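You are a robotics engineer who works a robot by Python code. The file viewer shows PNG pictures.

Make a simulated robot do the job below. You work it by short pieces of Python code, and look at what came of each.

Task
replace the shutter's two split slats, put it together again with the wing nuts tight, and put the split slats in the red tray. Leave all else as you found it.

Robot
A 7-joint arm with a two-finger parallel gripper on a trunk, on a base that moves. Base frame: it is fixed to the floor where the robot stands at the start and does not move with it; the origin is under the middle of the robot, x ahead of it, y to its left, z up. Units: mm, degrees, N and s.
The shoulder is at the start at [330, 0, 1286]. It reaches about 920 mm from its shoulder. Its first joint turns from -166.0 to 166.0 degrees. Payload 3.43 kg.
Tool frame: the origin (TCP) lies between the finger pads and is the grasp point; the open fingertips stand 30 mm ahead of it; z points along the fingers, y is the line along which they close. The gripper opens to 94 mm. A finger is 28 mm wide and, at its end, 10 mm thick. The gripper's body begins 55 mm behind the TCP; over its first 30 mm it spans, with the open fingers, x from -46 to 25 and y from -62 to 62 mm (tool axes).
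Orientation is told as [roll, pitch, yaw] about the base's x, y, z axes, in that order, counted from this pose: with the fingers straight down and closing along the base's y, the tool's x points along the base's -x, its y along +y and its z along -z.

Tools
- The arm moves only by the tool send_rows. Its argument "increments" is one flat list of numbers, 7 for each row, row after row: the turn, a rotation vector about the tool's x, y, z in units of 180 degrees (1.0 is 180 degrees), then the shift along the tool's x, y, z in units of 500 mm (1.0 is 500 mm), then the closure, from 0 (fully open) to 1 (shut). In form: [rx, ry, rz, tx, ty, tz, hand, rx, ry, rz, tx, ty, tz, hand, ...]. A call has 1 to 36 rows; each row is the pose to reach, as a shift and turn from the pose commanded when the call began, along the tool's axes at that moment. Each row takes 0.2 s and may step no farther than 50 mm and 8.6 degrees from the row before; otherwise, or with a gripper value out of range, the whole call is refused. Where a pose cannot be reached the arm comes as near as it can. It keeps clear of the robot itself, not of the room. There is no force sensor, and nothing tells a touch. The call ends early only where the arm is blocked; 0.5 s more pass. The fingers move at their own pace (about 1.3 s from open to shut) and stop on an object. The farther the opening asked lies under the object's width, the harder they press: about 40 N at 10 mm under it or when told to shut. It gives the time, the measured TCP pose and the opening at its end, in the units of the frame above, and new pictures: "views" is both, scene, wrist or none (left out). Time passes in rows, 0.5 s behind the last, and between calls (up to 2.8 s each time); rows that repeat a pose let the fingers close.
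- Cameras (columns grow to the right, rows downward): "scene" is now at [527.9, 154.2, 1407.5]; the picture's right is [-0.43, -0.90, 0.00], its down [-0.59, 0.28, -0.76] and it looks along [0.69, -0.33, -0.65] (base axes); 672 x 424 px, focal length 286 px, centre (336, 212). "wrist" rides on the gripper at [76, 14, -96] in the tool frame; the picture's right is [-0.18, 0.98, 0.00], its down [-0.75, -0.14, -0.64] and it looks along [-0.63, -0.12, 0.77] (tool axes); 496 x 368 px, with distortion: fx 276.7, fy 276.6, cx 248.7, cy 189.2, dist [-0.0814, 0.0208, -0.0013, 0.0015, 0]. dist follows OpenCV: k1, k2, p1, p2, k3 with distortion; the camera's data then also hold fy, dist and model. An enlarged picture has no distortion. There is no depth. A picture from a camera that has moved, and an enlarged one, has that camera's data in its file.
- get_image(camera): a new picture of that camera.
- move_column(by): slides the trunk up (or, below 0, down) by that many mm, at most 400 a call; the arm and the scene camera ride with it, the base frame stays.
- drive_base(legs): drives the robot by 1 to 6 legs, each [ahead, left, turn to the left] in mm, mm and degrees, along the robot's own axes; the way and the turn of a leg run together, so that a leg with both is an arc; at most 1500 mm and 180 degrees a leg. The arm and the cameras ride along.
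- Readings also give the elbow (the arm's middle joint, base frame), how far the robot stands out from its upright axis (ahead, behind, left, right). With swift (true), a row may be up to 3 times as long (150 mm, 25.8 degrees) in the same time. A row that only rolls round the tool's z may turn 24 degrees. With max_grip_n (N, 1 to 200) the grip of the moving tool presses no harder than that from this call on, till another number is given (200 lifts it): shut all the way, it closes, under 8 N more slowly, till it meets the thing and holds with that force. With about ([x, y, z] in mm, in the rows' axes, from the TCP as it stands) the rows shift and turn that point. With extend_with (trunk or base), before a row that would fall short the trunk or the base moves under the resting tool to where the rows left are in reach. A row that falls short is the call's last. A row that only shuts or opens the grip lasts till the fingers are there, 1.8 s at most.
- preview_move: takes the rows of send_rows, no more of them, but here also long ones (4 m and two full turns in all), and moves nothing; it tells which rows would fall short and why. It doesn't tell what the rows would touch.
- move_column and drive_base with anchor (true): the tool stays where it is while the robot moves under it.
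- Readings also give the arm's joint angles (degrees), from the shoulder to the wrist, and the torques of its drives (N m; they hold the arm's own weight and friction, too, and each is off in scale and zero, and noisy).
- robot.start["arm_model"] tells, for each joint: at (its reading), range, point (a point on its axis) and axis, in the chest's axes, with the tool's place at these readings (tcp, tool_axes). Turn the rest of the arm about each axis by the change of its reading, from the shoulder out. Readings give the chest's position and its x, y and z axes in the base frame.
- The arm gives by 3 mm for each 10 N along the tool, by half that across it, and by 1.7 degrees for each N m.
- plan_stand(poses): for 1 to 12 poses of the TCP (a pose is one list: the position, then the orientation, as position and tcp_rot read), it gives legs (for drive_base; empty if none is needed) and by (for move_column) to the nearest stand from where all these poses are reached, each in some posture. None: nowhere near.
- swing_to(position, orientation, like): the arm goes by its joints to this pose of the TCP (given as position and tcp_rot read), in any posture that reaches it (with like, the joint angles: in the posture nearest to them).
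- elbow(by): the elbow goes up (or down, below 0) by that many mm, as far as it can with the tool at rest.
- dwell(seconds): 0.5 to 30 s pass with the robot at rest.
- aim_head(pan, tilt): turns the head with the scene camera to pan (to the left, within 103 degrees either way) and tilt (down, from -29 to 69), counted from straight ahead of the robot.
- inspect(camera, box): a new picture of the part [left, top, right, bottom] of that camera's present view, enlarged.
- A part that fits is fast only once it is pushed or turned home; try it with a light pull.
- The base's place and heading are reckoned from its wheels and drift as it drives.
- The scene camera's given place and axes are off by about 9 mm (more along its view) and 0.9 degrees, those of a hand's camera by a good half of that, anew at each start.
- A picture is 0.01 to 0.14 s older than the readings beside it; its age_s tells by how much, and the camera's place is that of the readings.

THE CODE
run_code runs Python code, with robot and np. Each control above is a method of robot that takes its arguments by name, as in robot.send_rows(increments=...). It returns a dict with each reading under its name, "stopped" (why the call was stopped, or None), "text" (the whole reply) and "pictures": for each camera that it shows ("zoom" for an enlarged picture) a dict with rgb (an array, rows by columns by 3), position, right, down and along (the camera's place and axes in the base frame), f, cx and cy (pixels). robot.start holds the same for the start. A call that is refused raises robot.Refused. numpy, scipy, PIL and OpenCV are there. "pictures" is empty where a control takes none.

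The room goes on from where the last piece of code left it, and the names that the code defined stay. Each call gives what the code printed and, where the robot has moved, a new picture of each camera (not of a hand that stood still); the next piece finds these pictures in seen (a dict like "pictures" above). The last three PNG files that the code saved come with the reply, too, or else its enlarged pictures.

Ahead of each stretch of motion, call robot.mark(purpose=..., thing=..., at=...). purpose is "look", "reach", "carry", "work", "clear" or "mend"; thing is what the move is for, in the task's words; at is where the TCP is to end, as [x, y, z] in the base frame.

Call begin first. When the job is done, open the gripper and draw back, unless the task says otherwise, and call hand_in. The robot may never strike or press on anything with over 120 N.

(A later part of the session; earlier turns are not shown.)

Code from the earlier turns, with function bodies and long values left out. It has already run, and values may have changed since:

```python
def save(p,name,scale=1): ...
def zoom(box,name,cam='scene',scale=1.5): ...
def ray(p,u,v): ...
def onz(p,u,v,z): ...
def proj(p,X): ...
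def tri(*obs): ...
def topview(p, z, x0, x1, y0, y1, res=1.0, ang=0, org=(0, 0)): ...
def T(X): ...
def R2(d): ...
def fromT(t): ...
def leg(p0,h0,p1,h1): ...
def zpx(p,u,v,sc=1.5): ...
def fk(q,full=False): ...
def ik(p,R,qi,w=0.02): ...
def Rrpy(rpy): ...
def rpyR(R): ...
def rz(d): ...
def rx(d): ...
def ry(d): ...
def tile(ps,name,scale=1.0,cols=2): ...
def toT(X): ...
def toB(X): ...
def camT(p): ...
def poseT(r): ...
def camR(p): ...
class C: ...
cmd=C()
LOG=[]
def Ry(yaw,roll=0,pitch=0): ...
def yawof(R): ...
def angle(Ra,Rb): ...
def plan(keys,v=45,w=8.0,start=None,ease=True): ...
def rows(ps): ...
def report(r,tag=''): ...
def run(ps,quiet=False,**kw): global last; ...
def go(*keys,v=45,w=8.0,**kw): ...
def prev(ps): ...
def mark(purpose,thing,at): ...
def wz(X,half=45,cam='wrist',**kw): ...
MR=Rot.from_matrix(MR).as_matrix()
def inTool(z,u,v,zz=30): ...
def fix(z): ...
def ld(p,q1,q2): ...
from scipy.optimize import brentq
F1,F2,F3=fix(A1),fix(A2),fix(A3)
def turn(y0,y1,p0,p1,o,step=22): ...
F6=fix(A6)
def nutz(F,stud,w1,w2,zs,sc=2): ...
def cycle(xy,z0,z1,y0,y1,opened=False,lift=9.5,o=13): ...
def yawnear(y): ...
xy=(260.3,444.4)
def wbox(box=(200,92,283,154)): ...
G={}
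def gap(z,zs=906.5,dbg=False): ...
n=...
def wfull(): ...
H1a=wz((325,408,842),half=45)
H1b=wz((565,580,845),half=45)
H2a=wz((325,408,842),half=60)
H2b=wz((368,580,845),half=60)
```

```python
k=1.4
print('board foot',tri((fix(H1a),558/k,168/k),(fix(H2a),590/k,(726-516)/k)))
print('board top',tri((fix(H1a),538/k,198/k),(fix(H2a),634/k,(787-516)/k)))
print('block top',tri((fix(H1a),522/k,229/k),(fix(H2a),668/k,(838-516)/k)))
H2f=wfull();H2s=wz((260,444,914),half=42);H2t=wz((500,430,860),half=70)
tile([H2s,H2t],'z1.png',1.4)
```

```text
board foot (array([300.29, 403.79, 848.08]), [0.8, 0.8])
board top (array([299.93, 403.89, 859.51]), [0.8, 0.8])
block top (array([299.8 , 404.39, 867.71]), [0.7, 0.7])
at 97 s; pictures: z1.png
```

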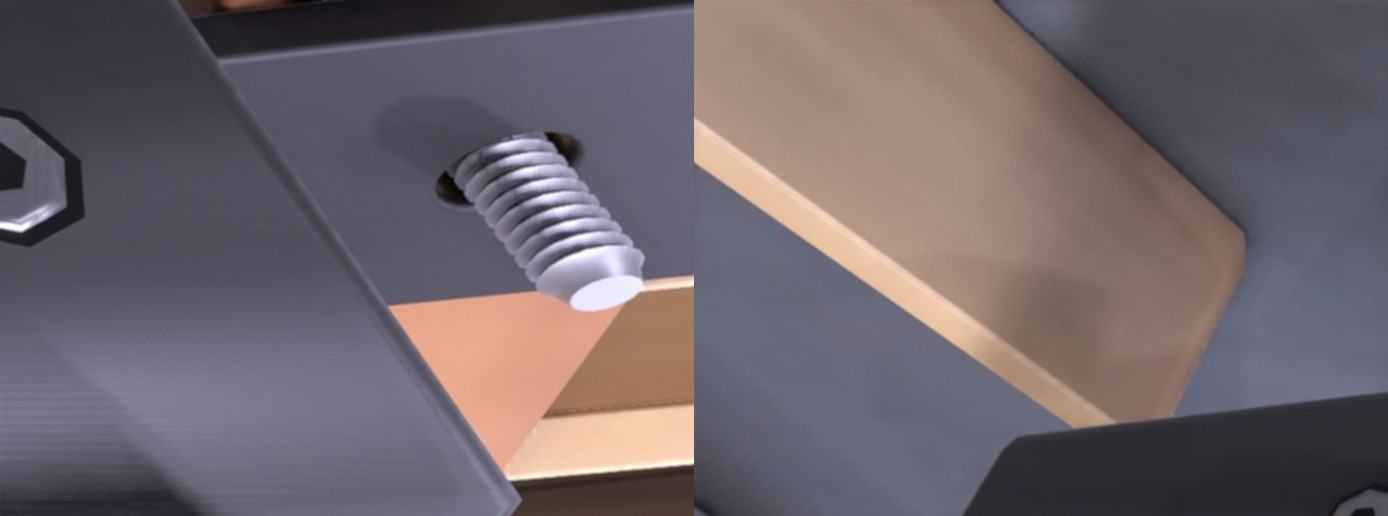

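```python
print(tri((fix(H2s),606/k,292/k),(F6,249,192.5)), proj(fix(H2s),[260.3,444.4,918.2])*k)
print('hole',onz(fix(H2s),434/k,192/k,909.5),onz(fix(H2s),584/k,146/k,909.5))
mark('carry','far right wing nut',(368,392,885.5))
p=np.array([368,392,885.5])
r=run([(p+[0,0,2],cmd.R,0),(p,cmd.R,0)])
P1=wbox((200,86,283,148))
for z in(P1,H2a):
    Rc=camR(z)@MR.T;print(z['position']-Rc@np.array([76.2,14.3,-96.5])-z['cmd'][0])
print(LOG[-2][3]['joint torques'],LOG[-1][3]['joint torques'])
tile([G[12],P1],'z1.png',1.2)
```

```text
(array([261.11, 446.19, 915.83]), [0.4, 0.4]) [[662.64 303.57]]
hole [268.24 443.94 909.5 ] [260.59 440.41 909.5 ]
 t 98.1 cmd [368.  392.  885.5] err [-0.23 -1.75  4.4 ] rot [-0.2  0.2 -0. ] open 2.2 q [-11, 40, 72, 75, -38, -90, -137] chz 1400.1 
[-0.28 -2.79  4.41]
[ 0.1  -1.97 -0.57]
[1.24, 14.53, -5.07, 6.58, -1.22, -0.15, 0.34] [1.5, 12.3, -4.27, 2.71, 0.38, 0.31, 0.46]
at 98 s; pictures: scene, wrist, z1.png
```

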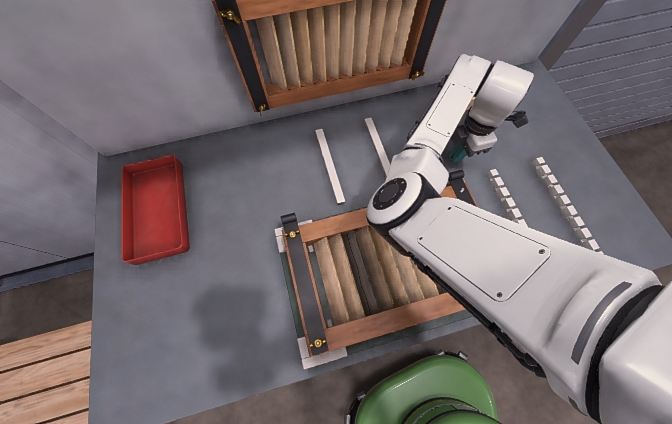

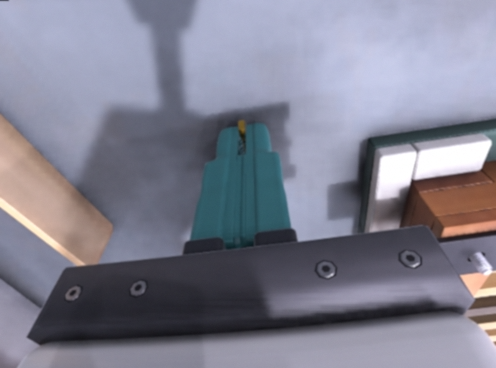

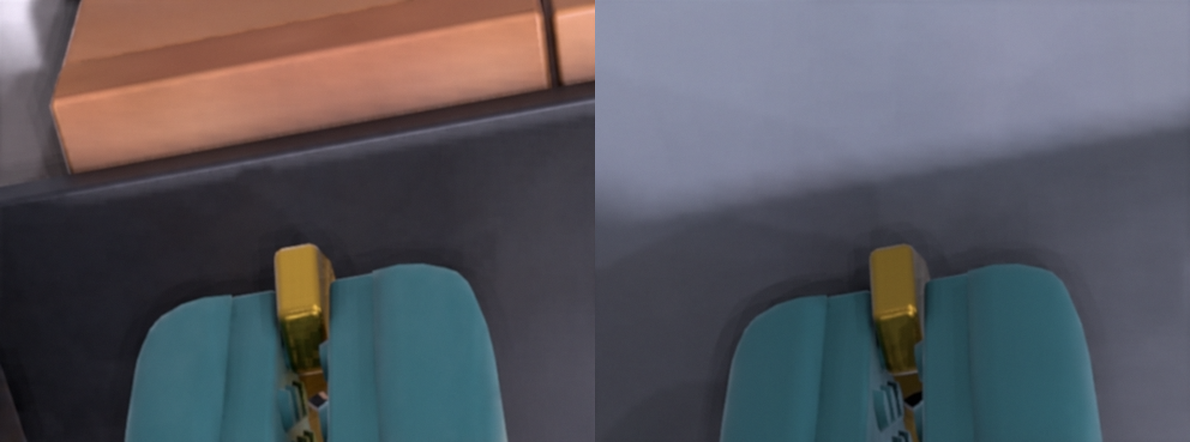

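```python
PARK={'FR':np.array([368,392,889.0])}
p=PARK['FR'];mark('clear','far right wing nut',p+[0,0,20])
r=run([(p,cmd.R,0),(p,cmd.R,13)])
PK={'FR':wbox((200,100,283,180))}
mark('reach','near right wing nut',(42,445,968))
ps=plan([(p+[0,0,25],None,None,20),((340,400,985),Ry(70),None),((150,430,1000),Ry(-20),None),((42,445,985),Ry(-90),14),((42,445,966),None,None,20)],w=8.4)
print(len(ps));prev(ps)
save(PK['FR'],'z1.png',1.4)
```

```text
t 99.1 cmd [368. 392. 889.] err [ 0.41 -2.24  0.7 ] rot [-0.2  0.2 -0. ] open 13.1 q [-11, 40, 72, 75, -38, -90, -137] chz 1399.8 
25
every row is in reach
at 99 s; pictures: scene, wrist, z1.png
```

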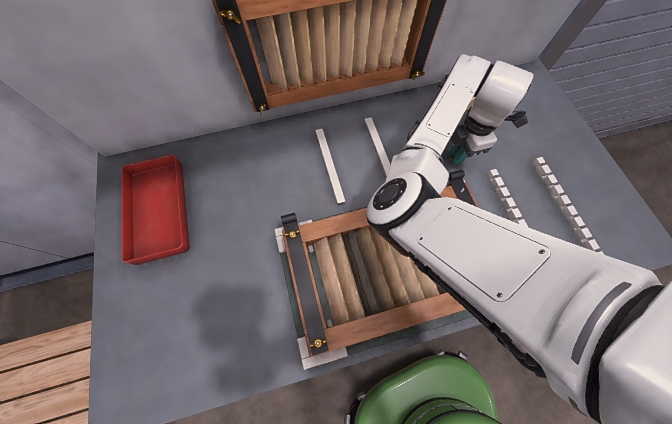

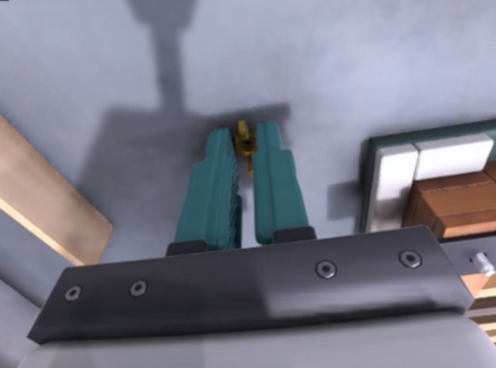

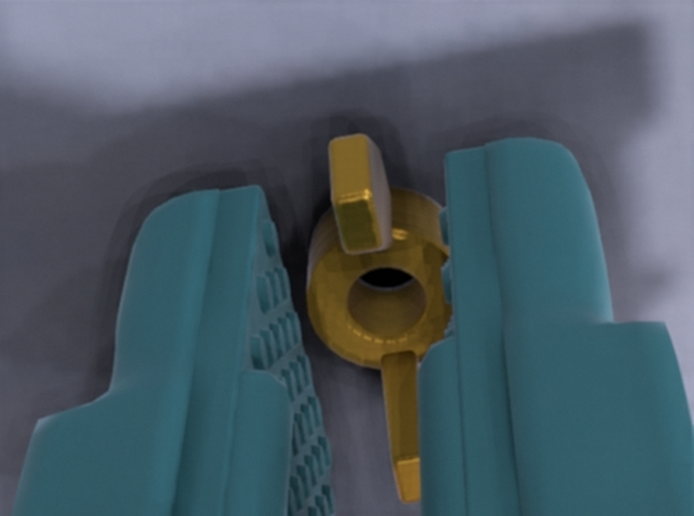

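```python
def travel(p1,yaw0,yaw1,zc,o,v=40,w=20,up=30,dn=12,o_up=None):
    """rise, cross at height zc while rolling from yaw0 to yaw1, sink to p1"""
    p0=cmd.p.copy();p1=np.array(p1,float);ps=[];o0=cmd.o if o_up is None else o_up
    h=max(0,zc-p0[2]);zs=[]
    if h>0:
        zs=[min(h,10)];
        while zs[-1]<h-1e-6: zs.append(min(h,zs[-1]+up))
    ps+=[(p0+[0,0,z],Ry(yaw0),o0) for z in zs]
    A=np.r_[p0[:2],max(zc,p0[2])];B=np.r_[p1[:2],max(zc,p1[2])]
    L=max(np.linalg.norm(B-A)/v,abs(yaw1-yaw0)/w);n=int(np.ceil(L+1));st=np.ones(n);st[0]=st[-1]=0.5;f=np.cumsum(st)/st.sum()
    ps+=[(A+k*(B-A)+[0,0,12*np.sin(np.pi*k)],Ry(yaw0+k*(yaw1-yaw0)),o0+(o-o0)*k) for k in f]
    h=B[2]-p1[2];zs=[]
    if h>0:
        zs=[0]
        stp=dn*0.6
        while zs[-1]+stp<h: zs.append(zs[-1]+stp);stp=min(30,stp*1.7)
    ps+=[(p1+[0,0,z],Ry(yaw1),o) for z in zs[::-1]]
    return ps
ps=travel((42,445,964),90,-270,985,14)
print(len(ps));print(robot.preview_move(increments=rows(ps))['text'])
r=run(ps,swift=True)
N1=wz((42,445,916),half=55);save(N1,'z1.png',2);print(r['elbow'])
```

```text
26
would fall short: row 14, 15, 16, 17, 18, 19, 20, 21, 22, 23 (row 14: joint 6, 7 at its end (1 is at the shoulder); short by 9.0 mm and 150.0 degrees; another posture of the arm reaches the last pose; with extend_with the robot looks for a place from which the rows are in reach)
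 t 104.7 cmd [ 42. 445. 964.] err [ 1.76 -1.64 -0.4 ] rot [-0.1  0.3  0.1] open 13.1 q [14, 88, 138, 133, -52, -59, 120] chz 1400.4 
[1241.4, -196.3, 1356.3]
at 105 s; pictures: scene, wrist, z1.png
```

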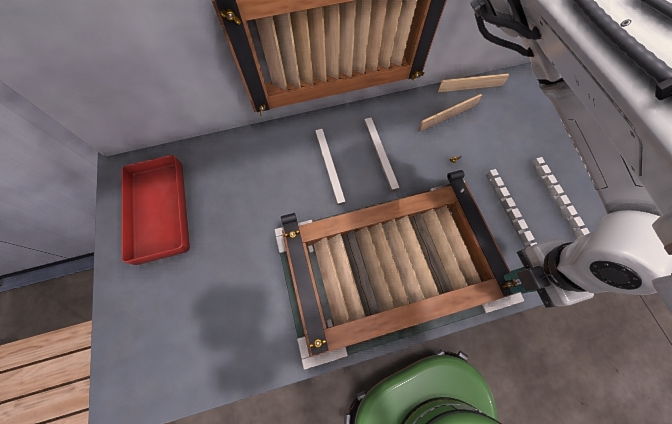

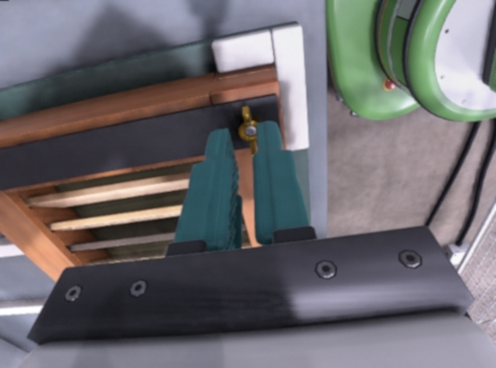

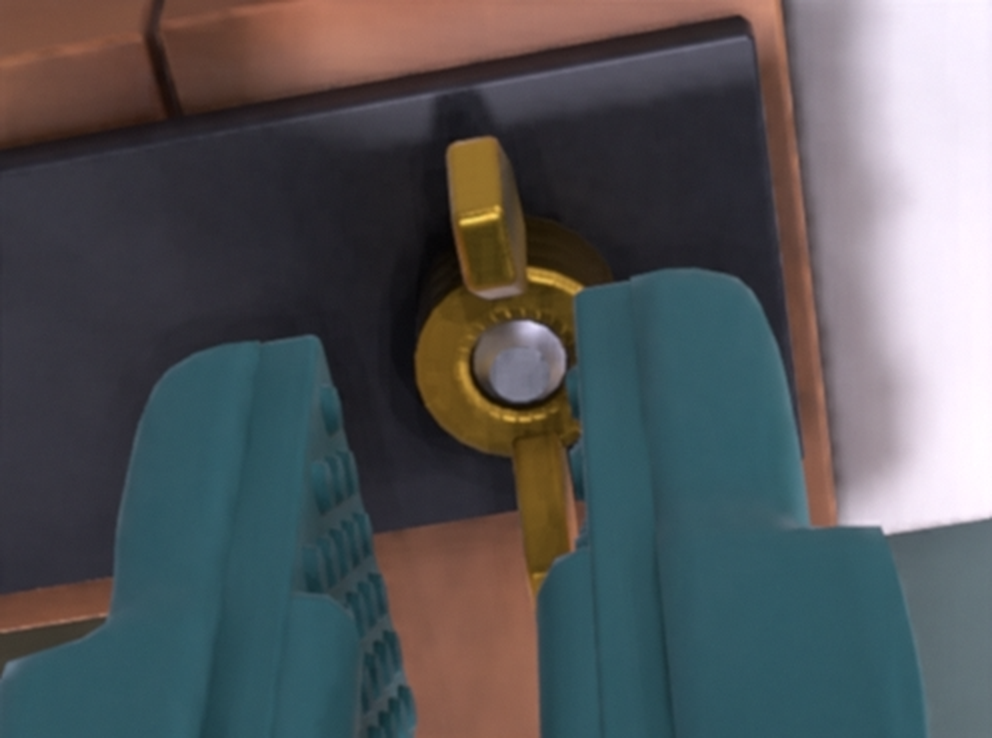

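```python
F=fix(N1);print(onz(F,519/2,373/2,918.2))
def strapw(F,z,a1,a2,b1,sc=2): return ld(onz(F,b1[0]/sc,b1[1]/sc,z),onz(F,a1[0]/sc,a1[1]/sc,z),onz(F,a2[0]/sc,a2[1]/sc,z))
print('strap width here',strapw(F,909.5,(0,170),(750,36),(420,526)),' at FR',strapw(F6,909.5,(100,167),(900,27),(470,506)),strapw(F3,909.5,(0,189),(880,33),(450,518)))
for z in(N1,):
    Rc=camR(z)@MR.T;print(z['position']-Rc@np.array([76.2,14.3,-96.5])-z['cmd'][0])
print(onz(F,750/2,36/2,909.5),onz(F,0,170/2,909.5),onz(F,420/2,526/2,909.5))
```

```text
[ 39.94 444.4  918.2 ]
strap width here 31.03662036712251  at FR 30.803474409911296 30.926762004544067
[ 0.15 -1.01  0.69]
[ 22.43 428.76 909.5 ] [ 70.97 428.53 909.5 ] [ 49.89 459.67 909.5 ]
at 105 s; pictures: none, as the robot has not moved
```

```python
STUD={'FR':(260.3,444.4),'NR':(39.9,444.4)}
def first(name,y0,y1,label):
    xy=STUD[name];P=lambda z:np.array([xy[0],xy[1],z])
    mark('reach',label,P(948.7))
    run([(P(957),Ry(y0),13),(P(951),Ry(y0),13),(P(948.7),Ry(y0),13),(P(948.7),Ry(y0),0)])
    assert 1.2<last['opening']<3.6,last['opening']
    mark('work',label,P(954))
    run([(P(948.7),Ry(y0+d),0) for d in(4,11,22)]+turn(y0+22,y1,P(948.7),P(949.2),0,step=23))
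    g=wbox((200,86,283,148))
    run([(cmd.p,cmd.R,13)])
    return g,wz((*xy,918),half=60)
g0,N2=first('NR',-270,-90,'near right wing nut');print(np.array(gap(g0)))
save(N2,'z1.png',2)
```

```text
t 106.2 cmd [ 39.9 444.4 948.7] err [-0.55 -1.22  1.  ] rot [-0.2 -0.3  0. ] open 2.4 q [14, 85, 139, 131, -50, -60, 120] chz 1400.4 
 t 108.8 cmd [ 39.9 444.4 949.2] err [-0.64 -1.02  1.  ] rot [ 0.2 -0.1  0.2] open 2.0 q [-38, 45, 126, 134, -36, -101, -7] chz 1400.2 
 t 109.5 cmd [ 39.9 444.4 949.2] err [-0.  -0.5  2. ] rot [ 0.2 -0.1  0.2] open 13.2 q [-38, 45, 126, 134, -36, -101, -7] chz 1400.2 
[15.67 15.8 ]
at 110 s; pictures: scene, wrist, z1.png
```

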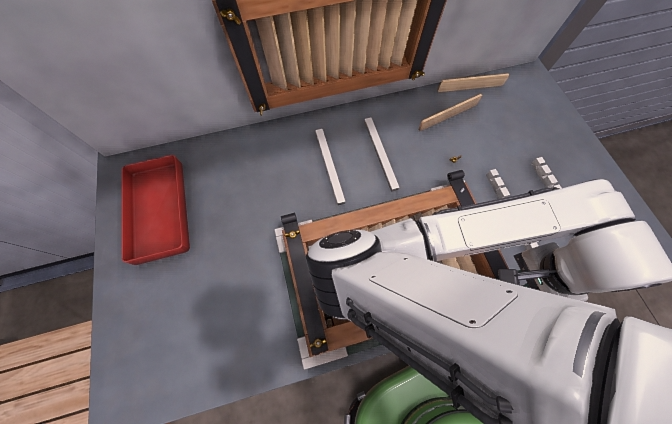

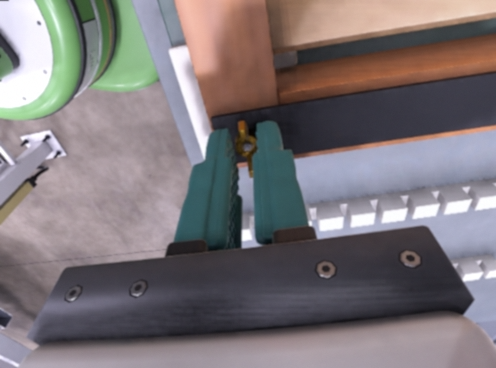

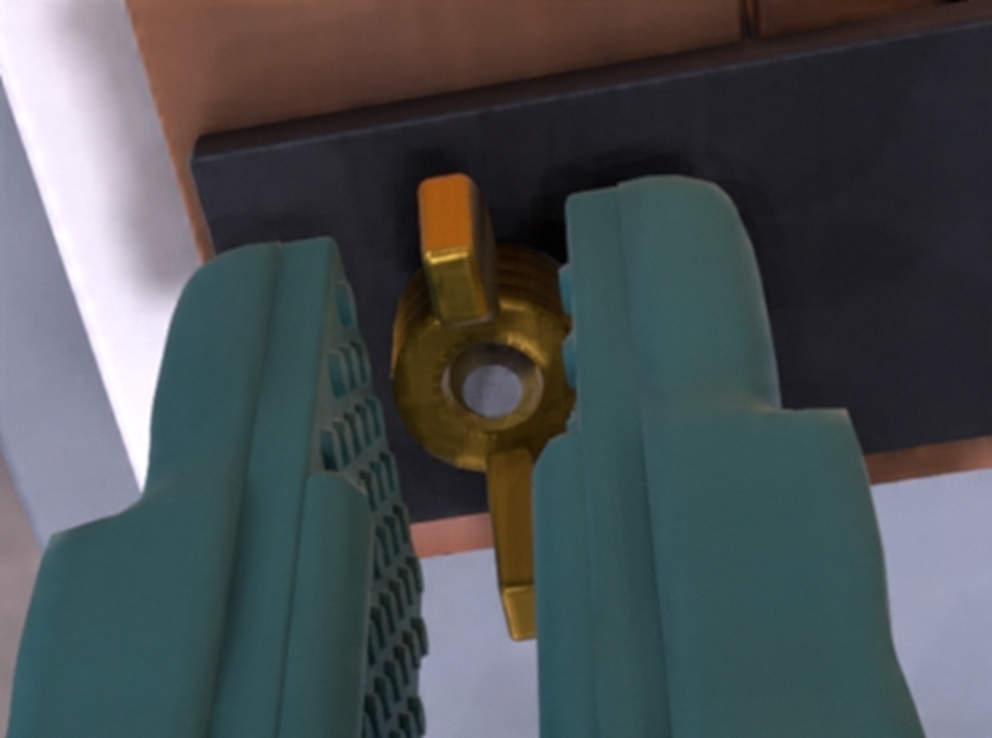

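```python
print(tri((fix(N1),519/2,373/2),(fix(N2),492/2,390/2)),onz(fix(N2),246,195,918.2))
def camerr(z):
    Rc=camR(z)@MR.T;return z['position']-Rc@np.array([76.2,14.3,-96.5])-z['cmd'][0]
def unscrew(name,y0,y1,n0,n1,opened=True):
    xy=STUD[name]
    for n in range(n0,n1):
        pre=1.3 if n>=9 else 0
        r=run(cycle(xy,948.7+0.48*n,949.2+pre+0.48*n,y0,y1,opened=(opened and n==n0)),quiet=True)
        g=wbox((200,86,283,148));m=gap(g);ez=(camerr(g)[2]+poseT(r)[0][2]-cmd.p[2])/2
        print(n,'open',r['opening'],'gap',np.array(m),'ez %.1f'%ez,np.round(r['joint angles']).astype(int).tolist(),r['joint torques'][1:4])
        assert 1.2<r['opening']<3.6
        if n>=9 and ez>0.4 and n<n1-1: print('maybe free');break
    return g
g=unscrew('NR',-270,-90,1,12);save(g,'z1.png',1.4)
```

```text
(array([ 40.05, 444.48, 918.02]), [0.1, 0.1]) [ 40.16 444.58 918.2 ]
1 open 2.2 gap [16.17 15.24] ez 0.4 [-37, 45, 126, 134, -36, -101, -7] [4.2, -4.24, 6.88]
2 open 2.2 gap [16.69 15.39] ez 0.6 [-37, 46, 125, 134, -36, -101, -8] [4.5, -4.26, 6.25]
3 open 2.2 gap [17.28 16.28] ez 0.6 [-36, 46, 125, 134, -36, -101, -8] [5.54, -3.18, 7.5]
4 open 2.2 gap [17.84 16.32] ez -0.0 [-36, 46, 125, 134, -37, -100, -8] [4.58, -3.37, 7.29]
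5 open 2.2 gap [18.28 15.87] ez -0.1 [-36, 46, 125, 134, -37, -100, -9] [4.14, -4.34, 7.81]
6 open 2.2 gap [18.86 16.25] ez 0.6 [-36, 46, 125, 134, -36, -101, -8] [5.15, -2.53, 7.1]
7 open 2.2 gap [19.33 15.85] ez 0.7 [-36, 46, 125, 134, -37, -101, -8] [5.61, -4.37, 6.89]
8 open 2.2 gap [19.91 16.09] ez 0.3 [-36, 46, 125, 134, -37, -101, -8] [5.76, -3.35, 6.88]
9 open 2.2 gap [20.45 16.05] ez -0.3 [-36, 46, 125, 134, -37, -101, -8] [5.61, -3.18, 7.75]
10 open 2.2 gap [22.01 16.08] ez 0.6 [-36, 46, 125, 134, -37, -101, -8] [5.89, -3.72, 6.26]
maybe free
at 170 s; pictures: scene, wrist, z1.png
```

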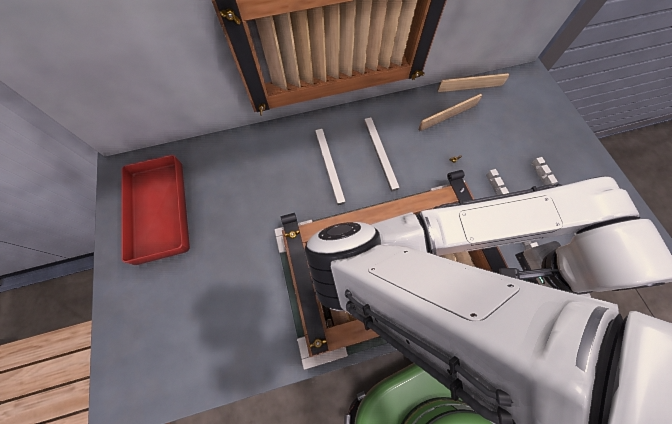

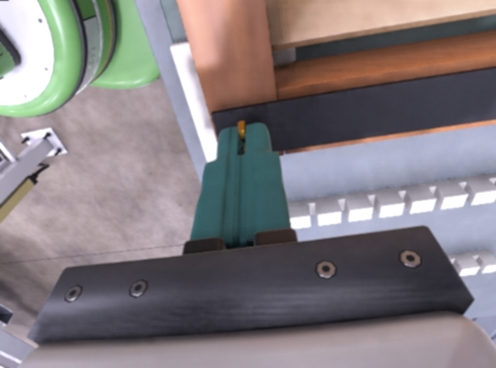

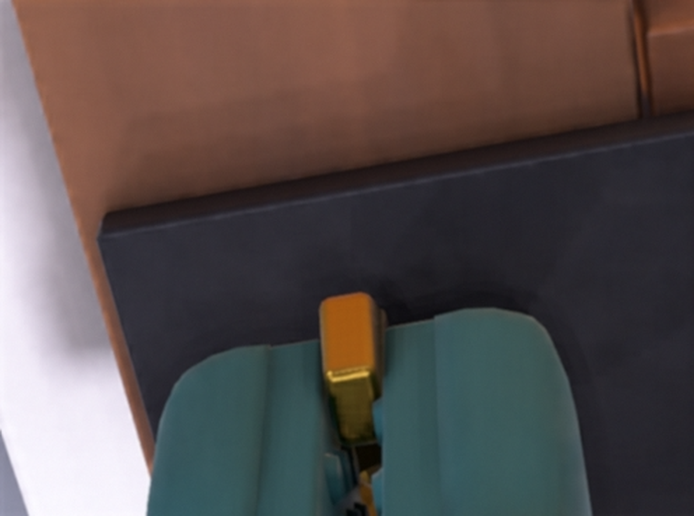

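```python
STUD['NR']=(40.0,444.5)
def liftcheck(g):
    m0=gap(g)[0];go((cmd.p+[0,0,3],None,None),quiet=True);g2=wbox((200,86,283,148));d=gap(g2)[0]-m0
    print('rose',round(d,2),'ez',camerr(g2)[2]);return d>2.0
def park(name,p,yaw,label):
    p=np.array(p,float);mark('carry',label,p);x0=cmd.p.copy()
    ps=plan([(x0+[0,0,10],None,None,12),((x0+p)/2*[1,1,0]+[0,0,978],None,None,30),((p[0],p[1],968),None,None,30),(p+[0,0,12],None,None,30),(p,None,None,6)])
    run(ps);g=wbox((200,86,283,148));print('contact err',camerr(g))
    PARK[name]=p
    return g
mark('carry','near right wing nut',(100,378,888.5))
if liftcheck(g):
    g=park('NR',(100,378,888.5),-90,'near right wing nut')
```

```text
rose 2.18 ez 1.567630044561156
 t 173.3 cmd [100.  378.  888.5] err [ 1.1  -0.02  1.4 ] rot [-0.2  0.2 -0.1] open 2.2 q [-21, 45, 116, 113, -40, -89, -4] chz 1399.5 
contact err [-0.75  0.31  1.66]
at 173 s; pictures: scene, wrist, 166_zoom.png, 168_zoom.png
```

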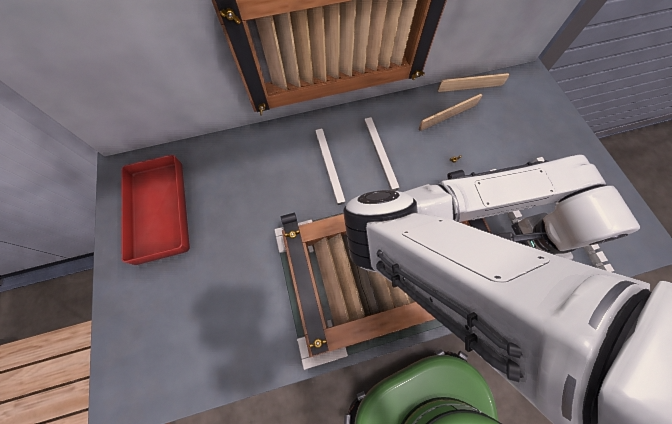

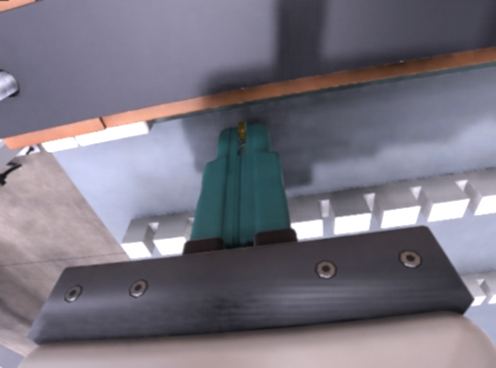

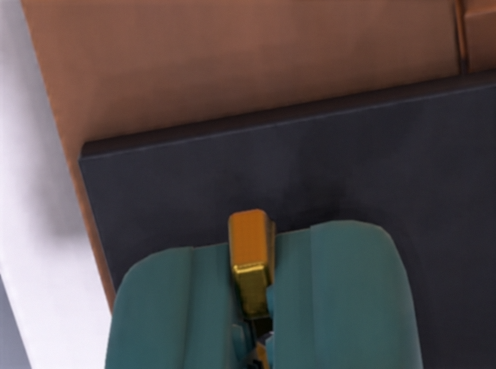

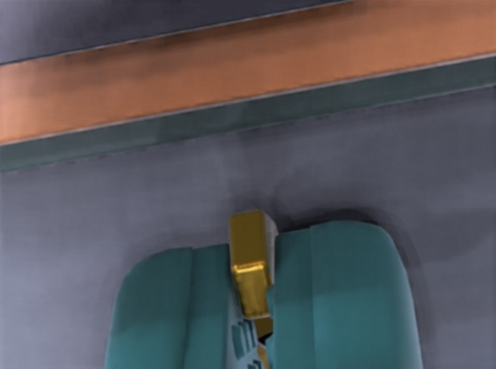

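```python
Fa,Fb=fix(N1),fix(N2)
def edge_b(F,z,p1,p2,a0,sc=2):
    A,B=onz(F,p1[0]/sc,p1[1]/sc,z),onz(F,p2[0]/sc,p2[1]/sc,z);return A[1]+(B[1]-A[1])*(a0-A[0])/(B[0]-A[0])
zr=brentq(lambda z:edge_b(Fa,z,(0,170),(750,36),45)-edge_b(Fb,z,(412,522),(992,440),45),890,930)
zl=brentq(lambda z:edge_b(Fa,z,(0,594),(515,513),45)-edge_b(Fb,z,(200,156),(992,21),45),890,930)
print('strap top',zr,zl,edge_b(Fa,zr,(0,170),(750,36),45),edge_b(Fb,zl,(200,156),(992,21),45))
print('strap bottom',brentq(lambda z:edge_b(Fa,z,(0,150),(742,15),45)-edge_b(Fa,zr,(0,170),(750,36),45),890,930),
 brentq(lambda z:edge_b(Fb,z,(203,135),(950,3),45)-edge_b(Fb,zl,(200,156),(992,21),45),890,930))
mark('clear','near right wing nut',cmd.p+[0,0,20])
run([(cmd.p,cmd.R,13)]);PK['NR']=wbox((200,100,283,180))
mark('reach','right hinge strap',(205,444.4,950))
ps=travel((205,444.4,950),-90,-180,968,40,w=8.3,v=35)
t=robot.preview_move(increments=rows(ps))['text'];print(t)
if t.startswith('every'): run(ps)
SR0=wfull();SR1=wz((260.3,444.4,912),half=50)
tile([PK['NR'],SR1],'z1.png',1.4)
```

```text
strap top 908.9814976934365 909.2687708244072 428.8602123983888 459.9926034930731
strap bottom 905.4900004408124 905.8284268358378
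 t 174.1 cmd [100.  378.  888.5] err [1.3  0.08 1.1 ] rot [-0.2  0.2 -0.1] open 13.4 q [-21, 45, 116, 113, -40, -89, -4] chz 1399.5 
every row is in reach
 t 178.5 cmd [205.  444.4 950. ] err [ 0.48 -1.52  1.2 ] rot [ 0.2  0.  -0. ] open 40.3 q [-20, 73, 118, 113, -62, -72, 88] chz 1399.5
at 179 s; pictures: scene, wrist, z1.png
```

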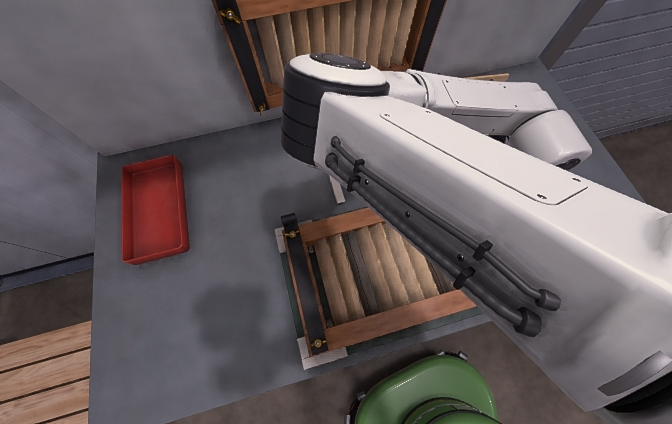

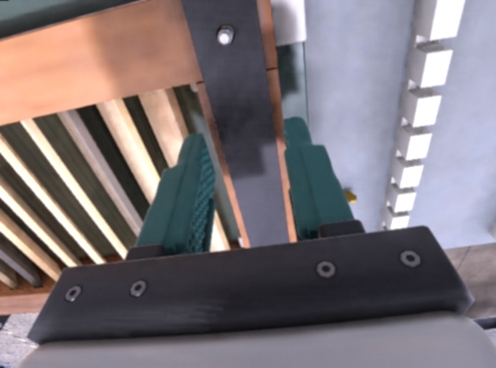

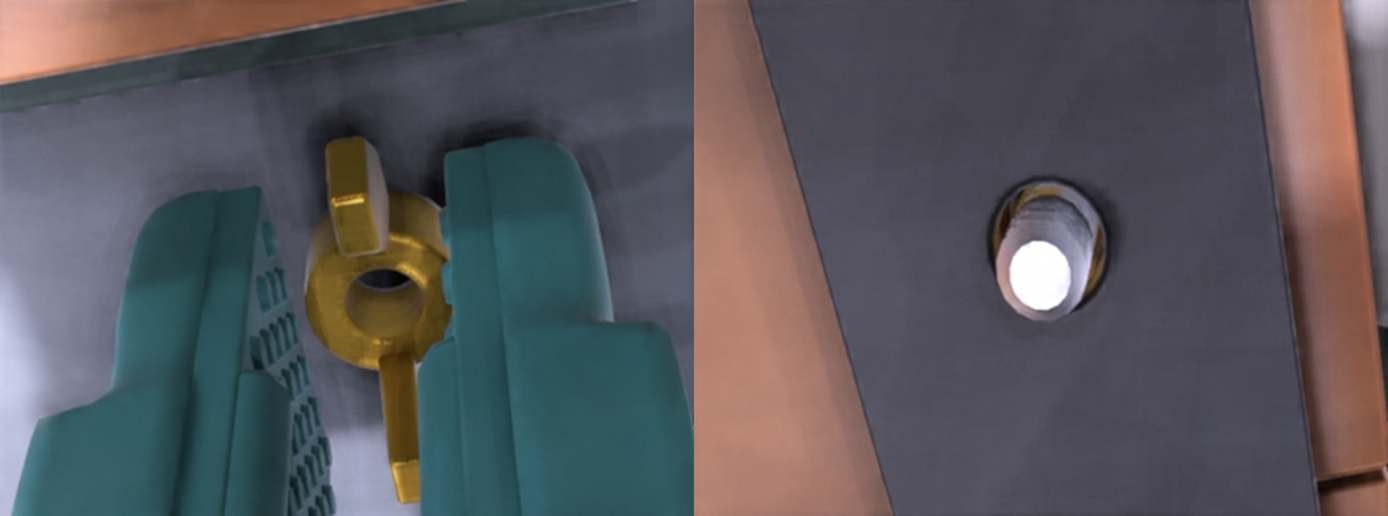

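```python
k=1.4;F=fix(SR1)
print('stud',onz(F,(1040-694)/k,275/k,918.1),'hole',onz(F,(993-694)/k,242/k,909.1),onz(F,(1109-694)/k,240/k,909.1))
print('edges',onz(F,(750-694)/k,0,909.1),onz(F,(892-694)/k,516/k,909.1),onz(F,(1248-694)/k,0,909.1),onz(F,(1317-694)/k,516/k,909.1))
p=np.array([205,444.4,935.8]);mark('reach','right hinge strap',p)
run([(p+[0,0,5],cmd.R,37),(p,cmd.R,37)])
SR2=wz((260.3,444.4,912),half=50);print(camerr(SR2))
run([(p,cmd.R,18)])
SR3=wz((260.3,444.4,912),half=50);SR4=wz((205,444.4,906),half=75)
tile([SR2,SR3,SR4],'z1.png',1.4)
```

```text
stud [258.98 443.88 918.1 ] hole [259.95 447.56 909.1 ] [258.61 439.81 909.1 ]
edges [275.77 459.13 909.1 ] [243.99 459.56 909.1 ] [269.97 428.31 909.1 ] [238.15 428.55 909.1 ]
 t 179.5 cmd [205.  444.4 935.8] err [ 0.28 -0.62  2.6 ] rot [ 0.2  0.  -0. ] open 37.0 q [-20, 72, 120, 111, -61, -71, 88] chz 1399.1 
[ 1.08 -0.47  0.33]
 t 180.5 cmd [205.  444.4 935.8] err [ 0.42 -0.6   2.3 ] rot [ 0.2  0.  -0. ] open 31.4 q [-20, 72, 120, 111, -61, -71, 88] chz 1399.1
at 181 s; pictures: scene, wrist, z1.png
```

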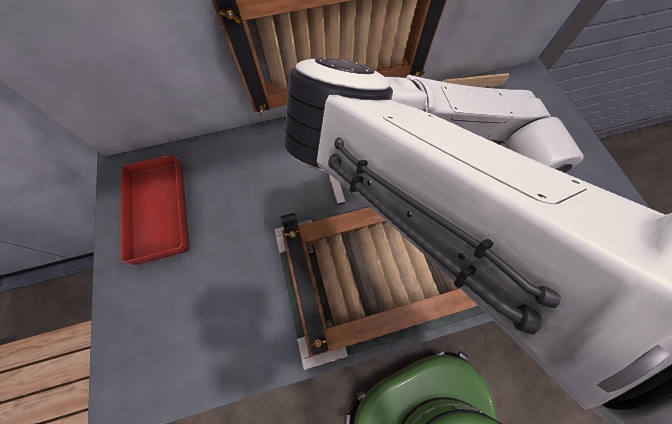

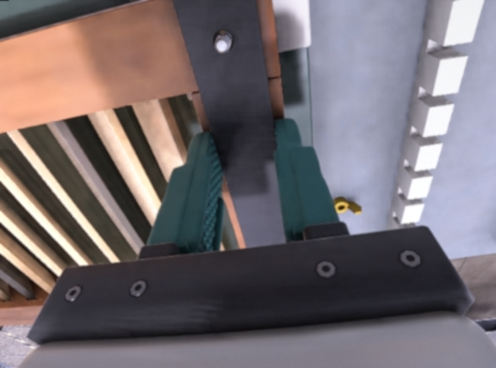

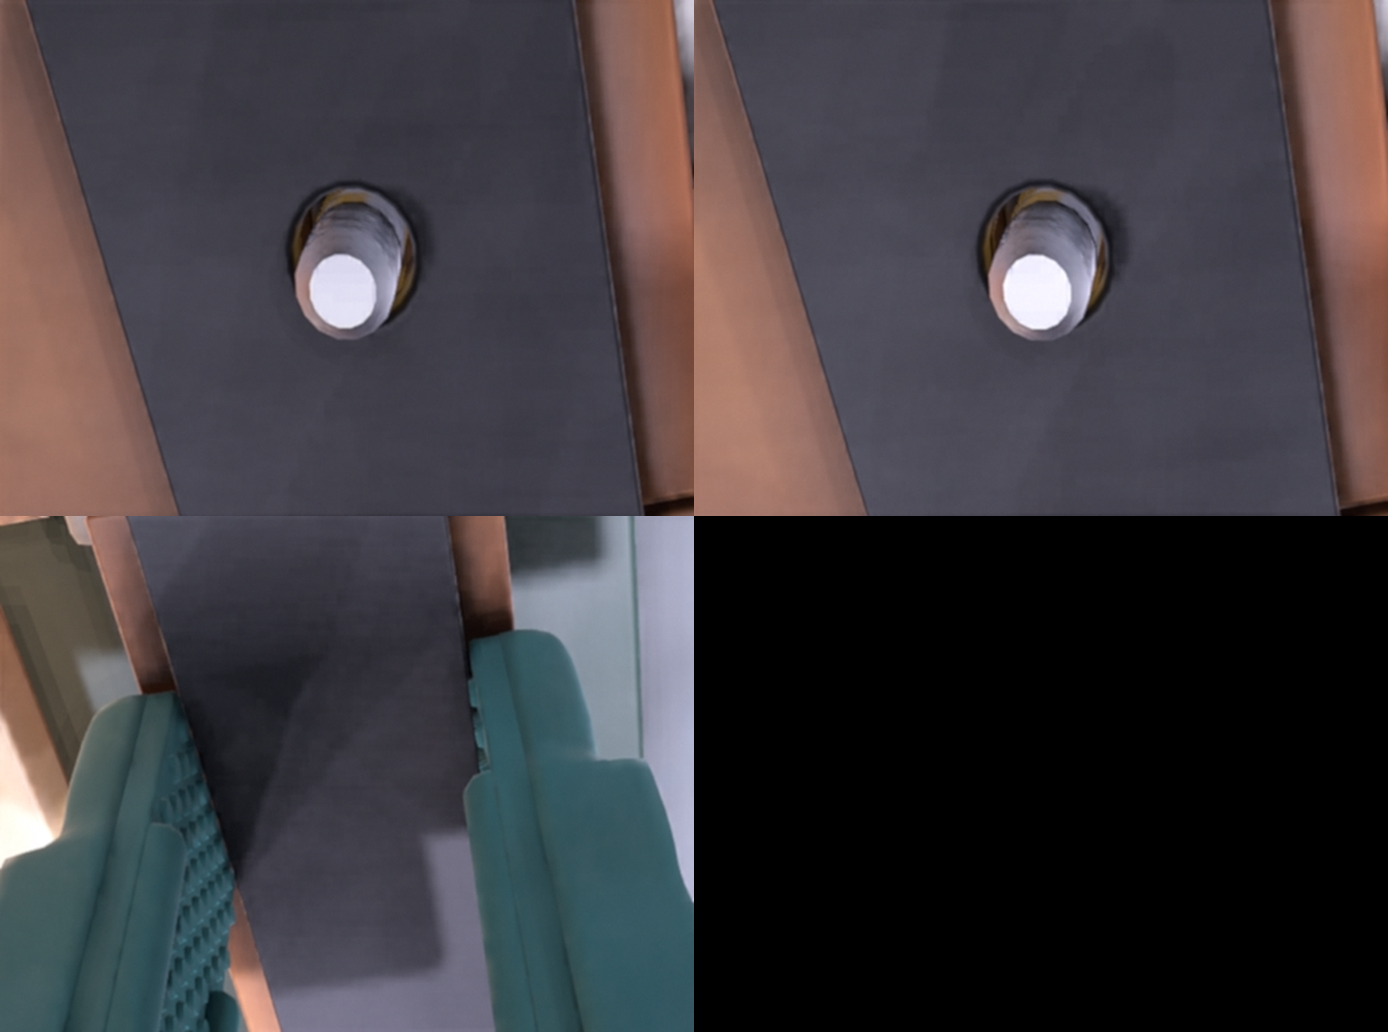

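```python
mark('carry','right hinge strap',(205,1040,880))
GRIP={'strapR':(cmd.p.copy(),-180)}
r=go((cmd.p+[0,0,18],None,None),v=4.5)
SR5=wz((260.3,444.4,920),half=50);SR6=wz((205,444.4,924),half=75)
tile([SR3,SR5,SR4,SR6],'z1.png',1.4)
```

```text
t 181.8 cmd [205.  444.4 953.8] err [-0.51 -1.65  0.  ] rot [ 0.2 -0.3  0.2] open 31.5 q [-20, 74, 119, 113, -62, -72, 87] chz 1399.1
at 182 s; pictures: scene, wrist, z1.png
```

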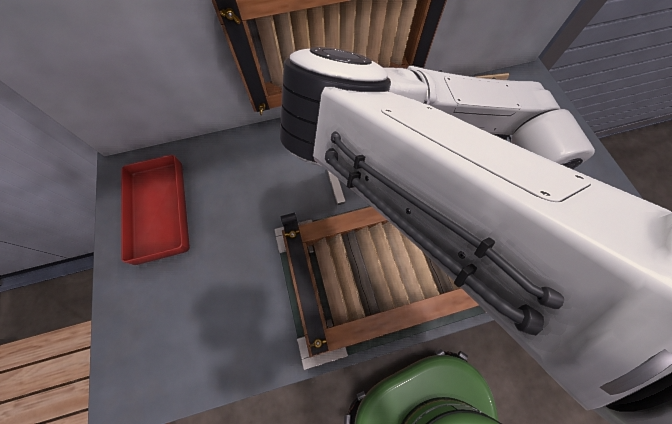

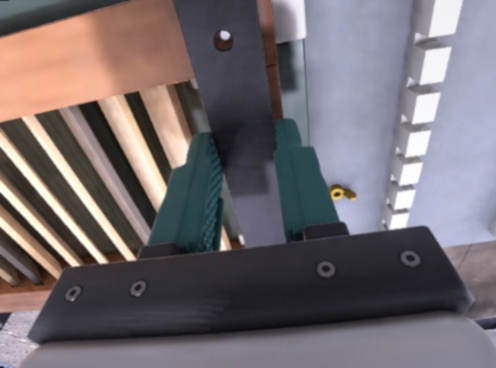

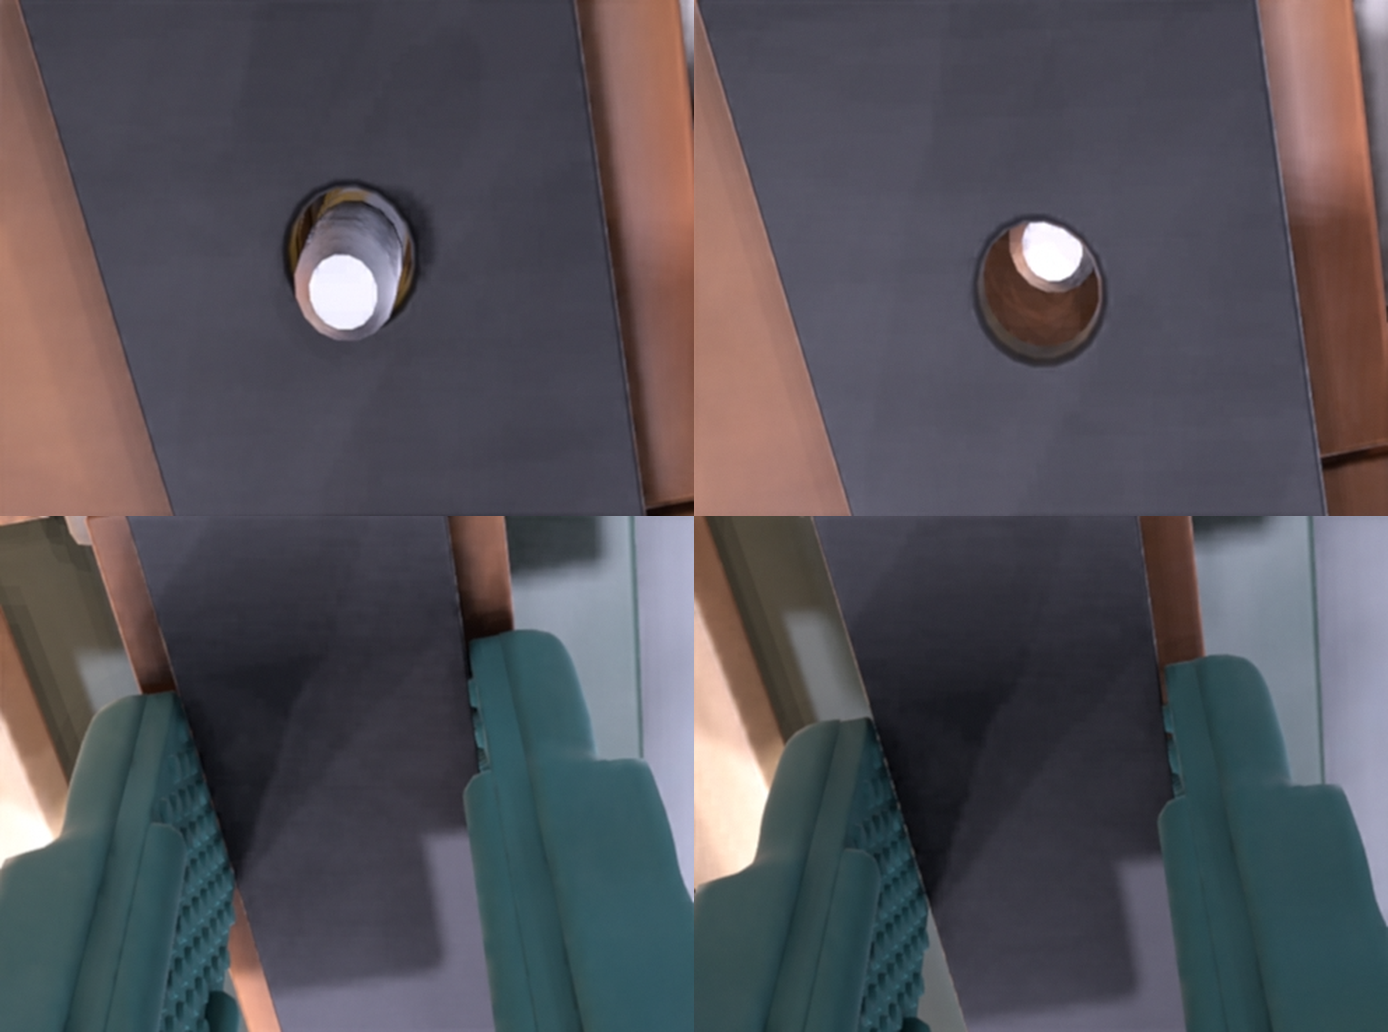

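```python
k=1.4
print(inTool(SR3,352/k,256/k,26.8),inTool(SR5,(1042-694)/k,290/k,26.8))
p=np.array([205,90,879.8]);mark('carry','right hinge strap',p)
ps=plan([((205,444.4,965),None,None,12),((205,380,968),None,None,35),((205,130,945),None,None,45),((205,90,915),None,None,35),((205,90,890),None,None,20),(p,None,None,5)])
t=robot.preview_move(increments=rows(ps))['text'];print(t)
if t.startswith('every'): run(ps)
SR7=wz((260,90,853),half=50);print(camerr(SR7));save(SR7,'z1.png',1.4)
```

```text
[54.13  0.45 26.8 ] [54.12  0.61 26.8 ]
every row is in reach
 t 185.0 cmd [205.   90.  879.8] err [0.26 0.14 1.9 ] rot [0.1 0.1 0.1] open 31.5 q [44, 61, 91, 39, -72, -68, 102] chz 1401.4 
[ 0.3  -1.46  0.13]
at 185 s; pictures: scene, wrist, z1.png
```

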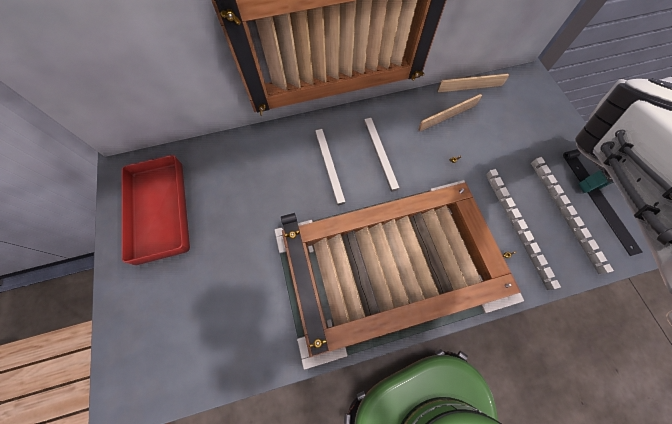

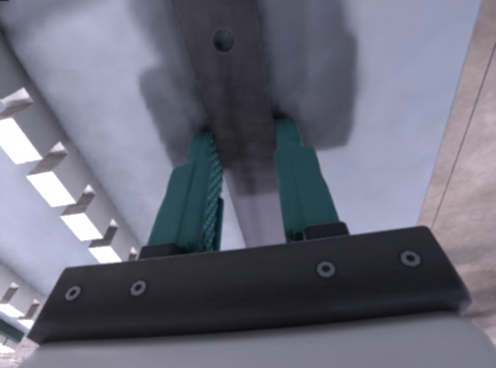

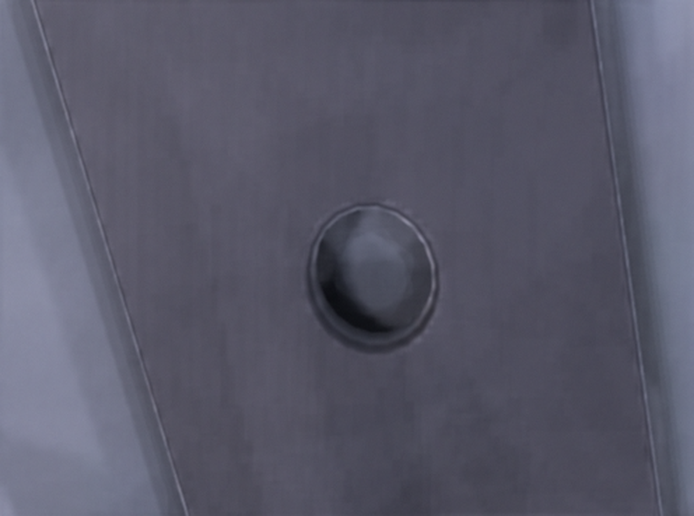

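```python
Z6={n:camT(robot.inspect(camera='scene',box=box)['pictures']['zoom']) for n,box in dict(FR=[405,160,517,231],NR=[440,250,552,321],FL=[265,200,377,271],NL=[280,305,392,376]).items()}
p=np.array([205,90,879.4]);PARK['strapR']=p
mark('clear','right hinge strap',p+[0,0,40])
run([(p,cmd.R,18),(p,cmd.R,38)])
SR8=wz((260,90,853),half=50)
mark('reach','near left wing nut',(40,842,964))
ps=plan([(p+[0,0,20],None,38,12),((205,130,975),None,None,40),((190,620,1000),Ry(-125),22,48),((60,820,985),Ry(-92),14,45),((40,842,964),Ry(-90),14,18)],w=8.4)
t=robot.preview_move(increments=rows(ps))['text'];print(len(ps),t)
if t.startswith('every'): run(ps)
L1=wz((40,842,916),half=55);tile([Z6['FR'],L1],'z1.png',1.4)
```

```text
t 186.1 cmd [205.   90.  879.4] err [-0.7  -0.64  1.2 ] rot [0.1 0.1 0.1] open 37.4 q [44, 61, 91, 39, -72, -67, 102] chz 1401.4 
23 every row is in reach
 t 191.8 cmd [ 40. 842. 964.] err [-0.58 -2.27  2.3 ] rot [-0.2 -0.2 -0.2] open 13.9 q [-103, 91, 135, 124, -62, -53, 70] chz 1401.4
at 192 s; pictures: scene, wrist, z1.png
```

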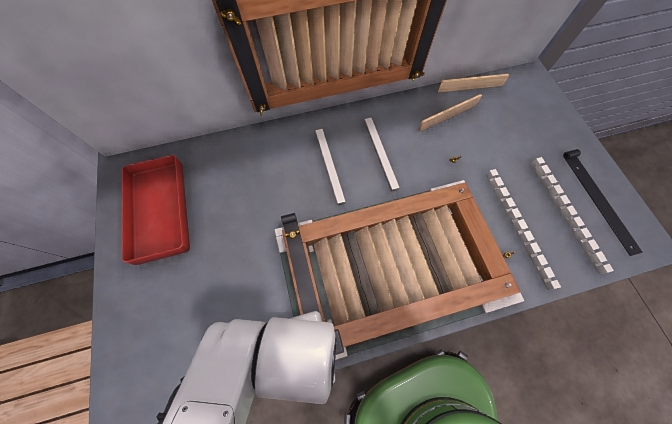

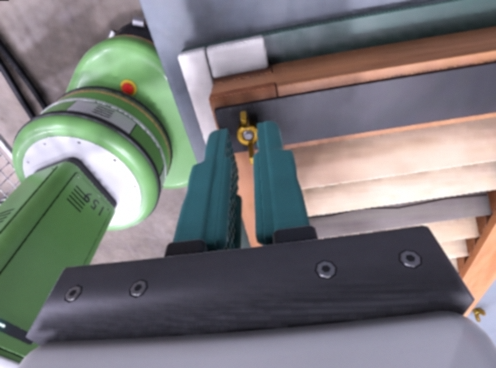

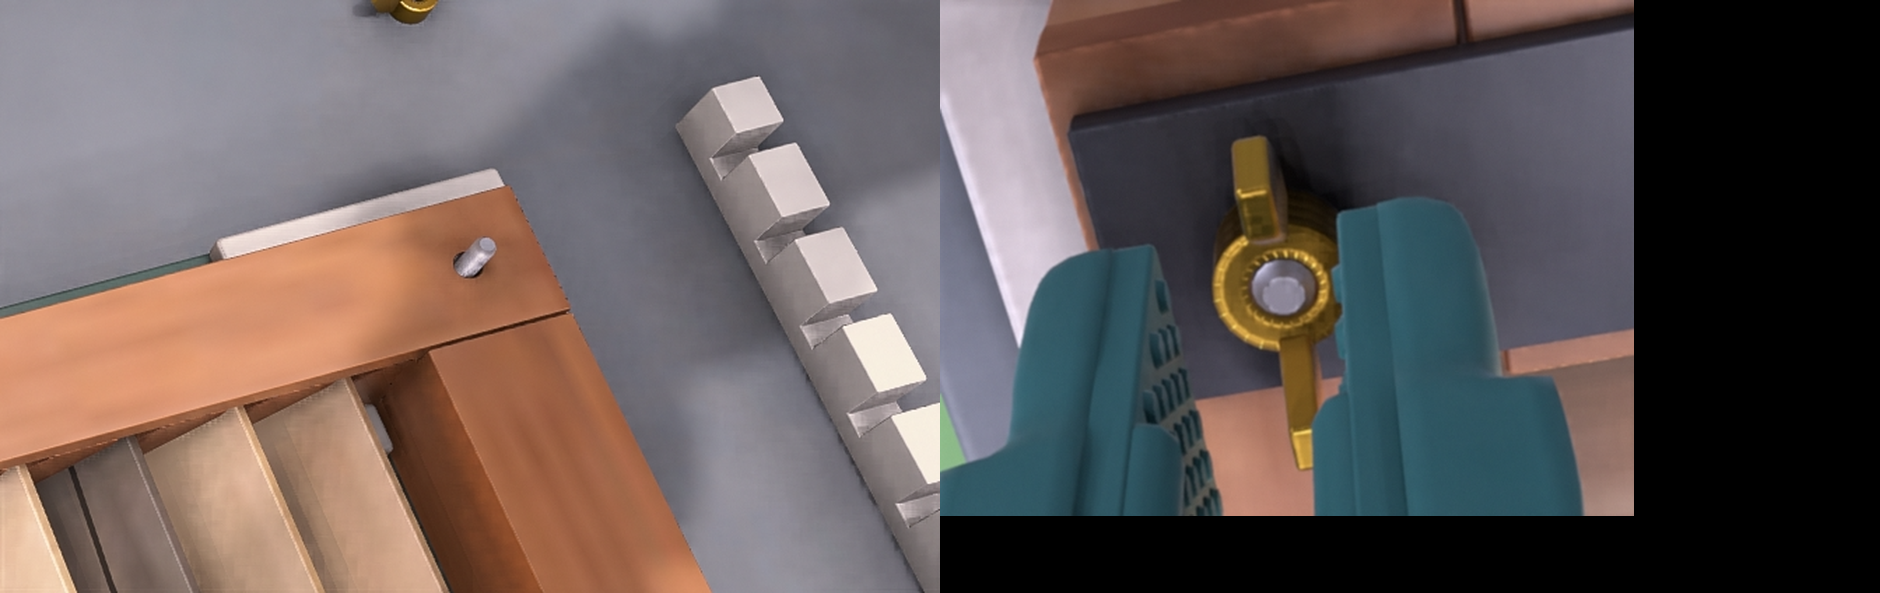

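```python
k=1.4;F=fix(L1);X=onz(F,(1282-940)/k,295/k,918.1);print(X,camerr(L1))
w=strapw(F,909.1,(1072-940,133),(1634-940,32),(1260-940,391),k);print('strap width',w)
STUD['NL']=(round(X[0],1),round(X[1],1))
if abs(w-31.05)<0.35:
    g0,L2=first('NL',-90,90,'near left wing nut');print(np.array(gap(g0)))
    save(L2,'z1.png',2)
```

```text
[ 40.25 840.31 918.1 ] [-0.61  0.29  0.49]
strap width 30.744970371620184
 t 193.5 cmd [ 40.2 840.3 948.7] err [-1.78 -0.57  1.6 ] rot [-0.3 -0.1 -0.2] open 2.2 q [-102, 89, 136, 122, -61, -53, 69] chz 1401.4 
 t 196.3 cmd [ 40.2 840.3 949.2] err [-2.18 -0.77  1.5 ] rot [ 0.  -0.1  0.2] open 2.1 q [-139, 50, 115, 125, -44, -95, -74] chz 1401.7 
 t 197.1 cmd [ 40.2 840.3 949.2] err [-2.22 -0.48  1.2 ] rot [0.1 0.  0.2] open 13.4 q [-139, 50, 115, 125, -44, -95, -74] chz 1401.6 
[16.48 16.73]
at 197 s; pictures: scene, wrist, z1.png
```

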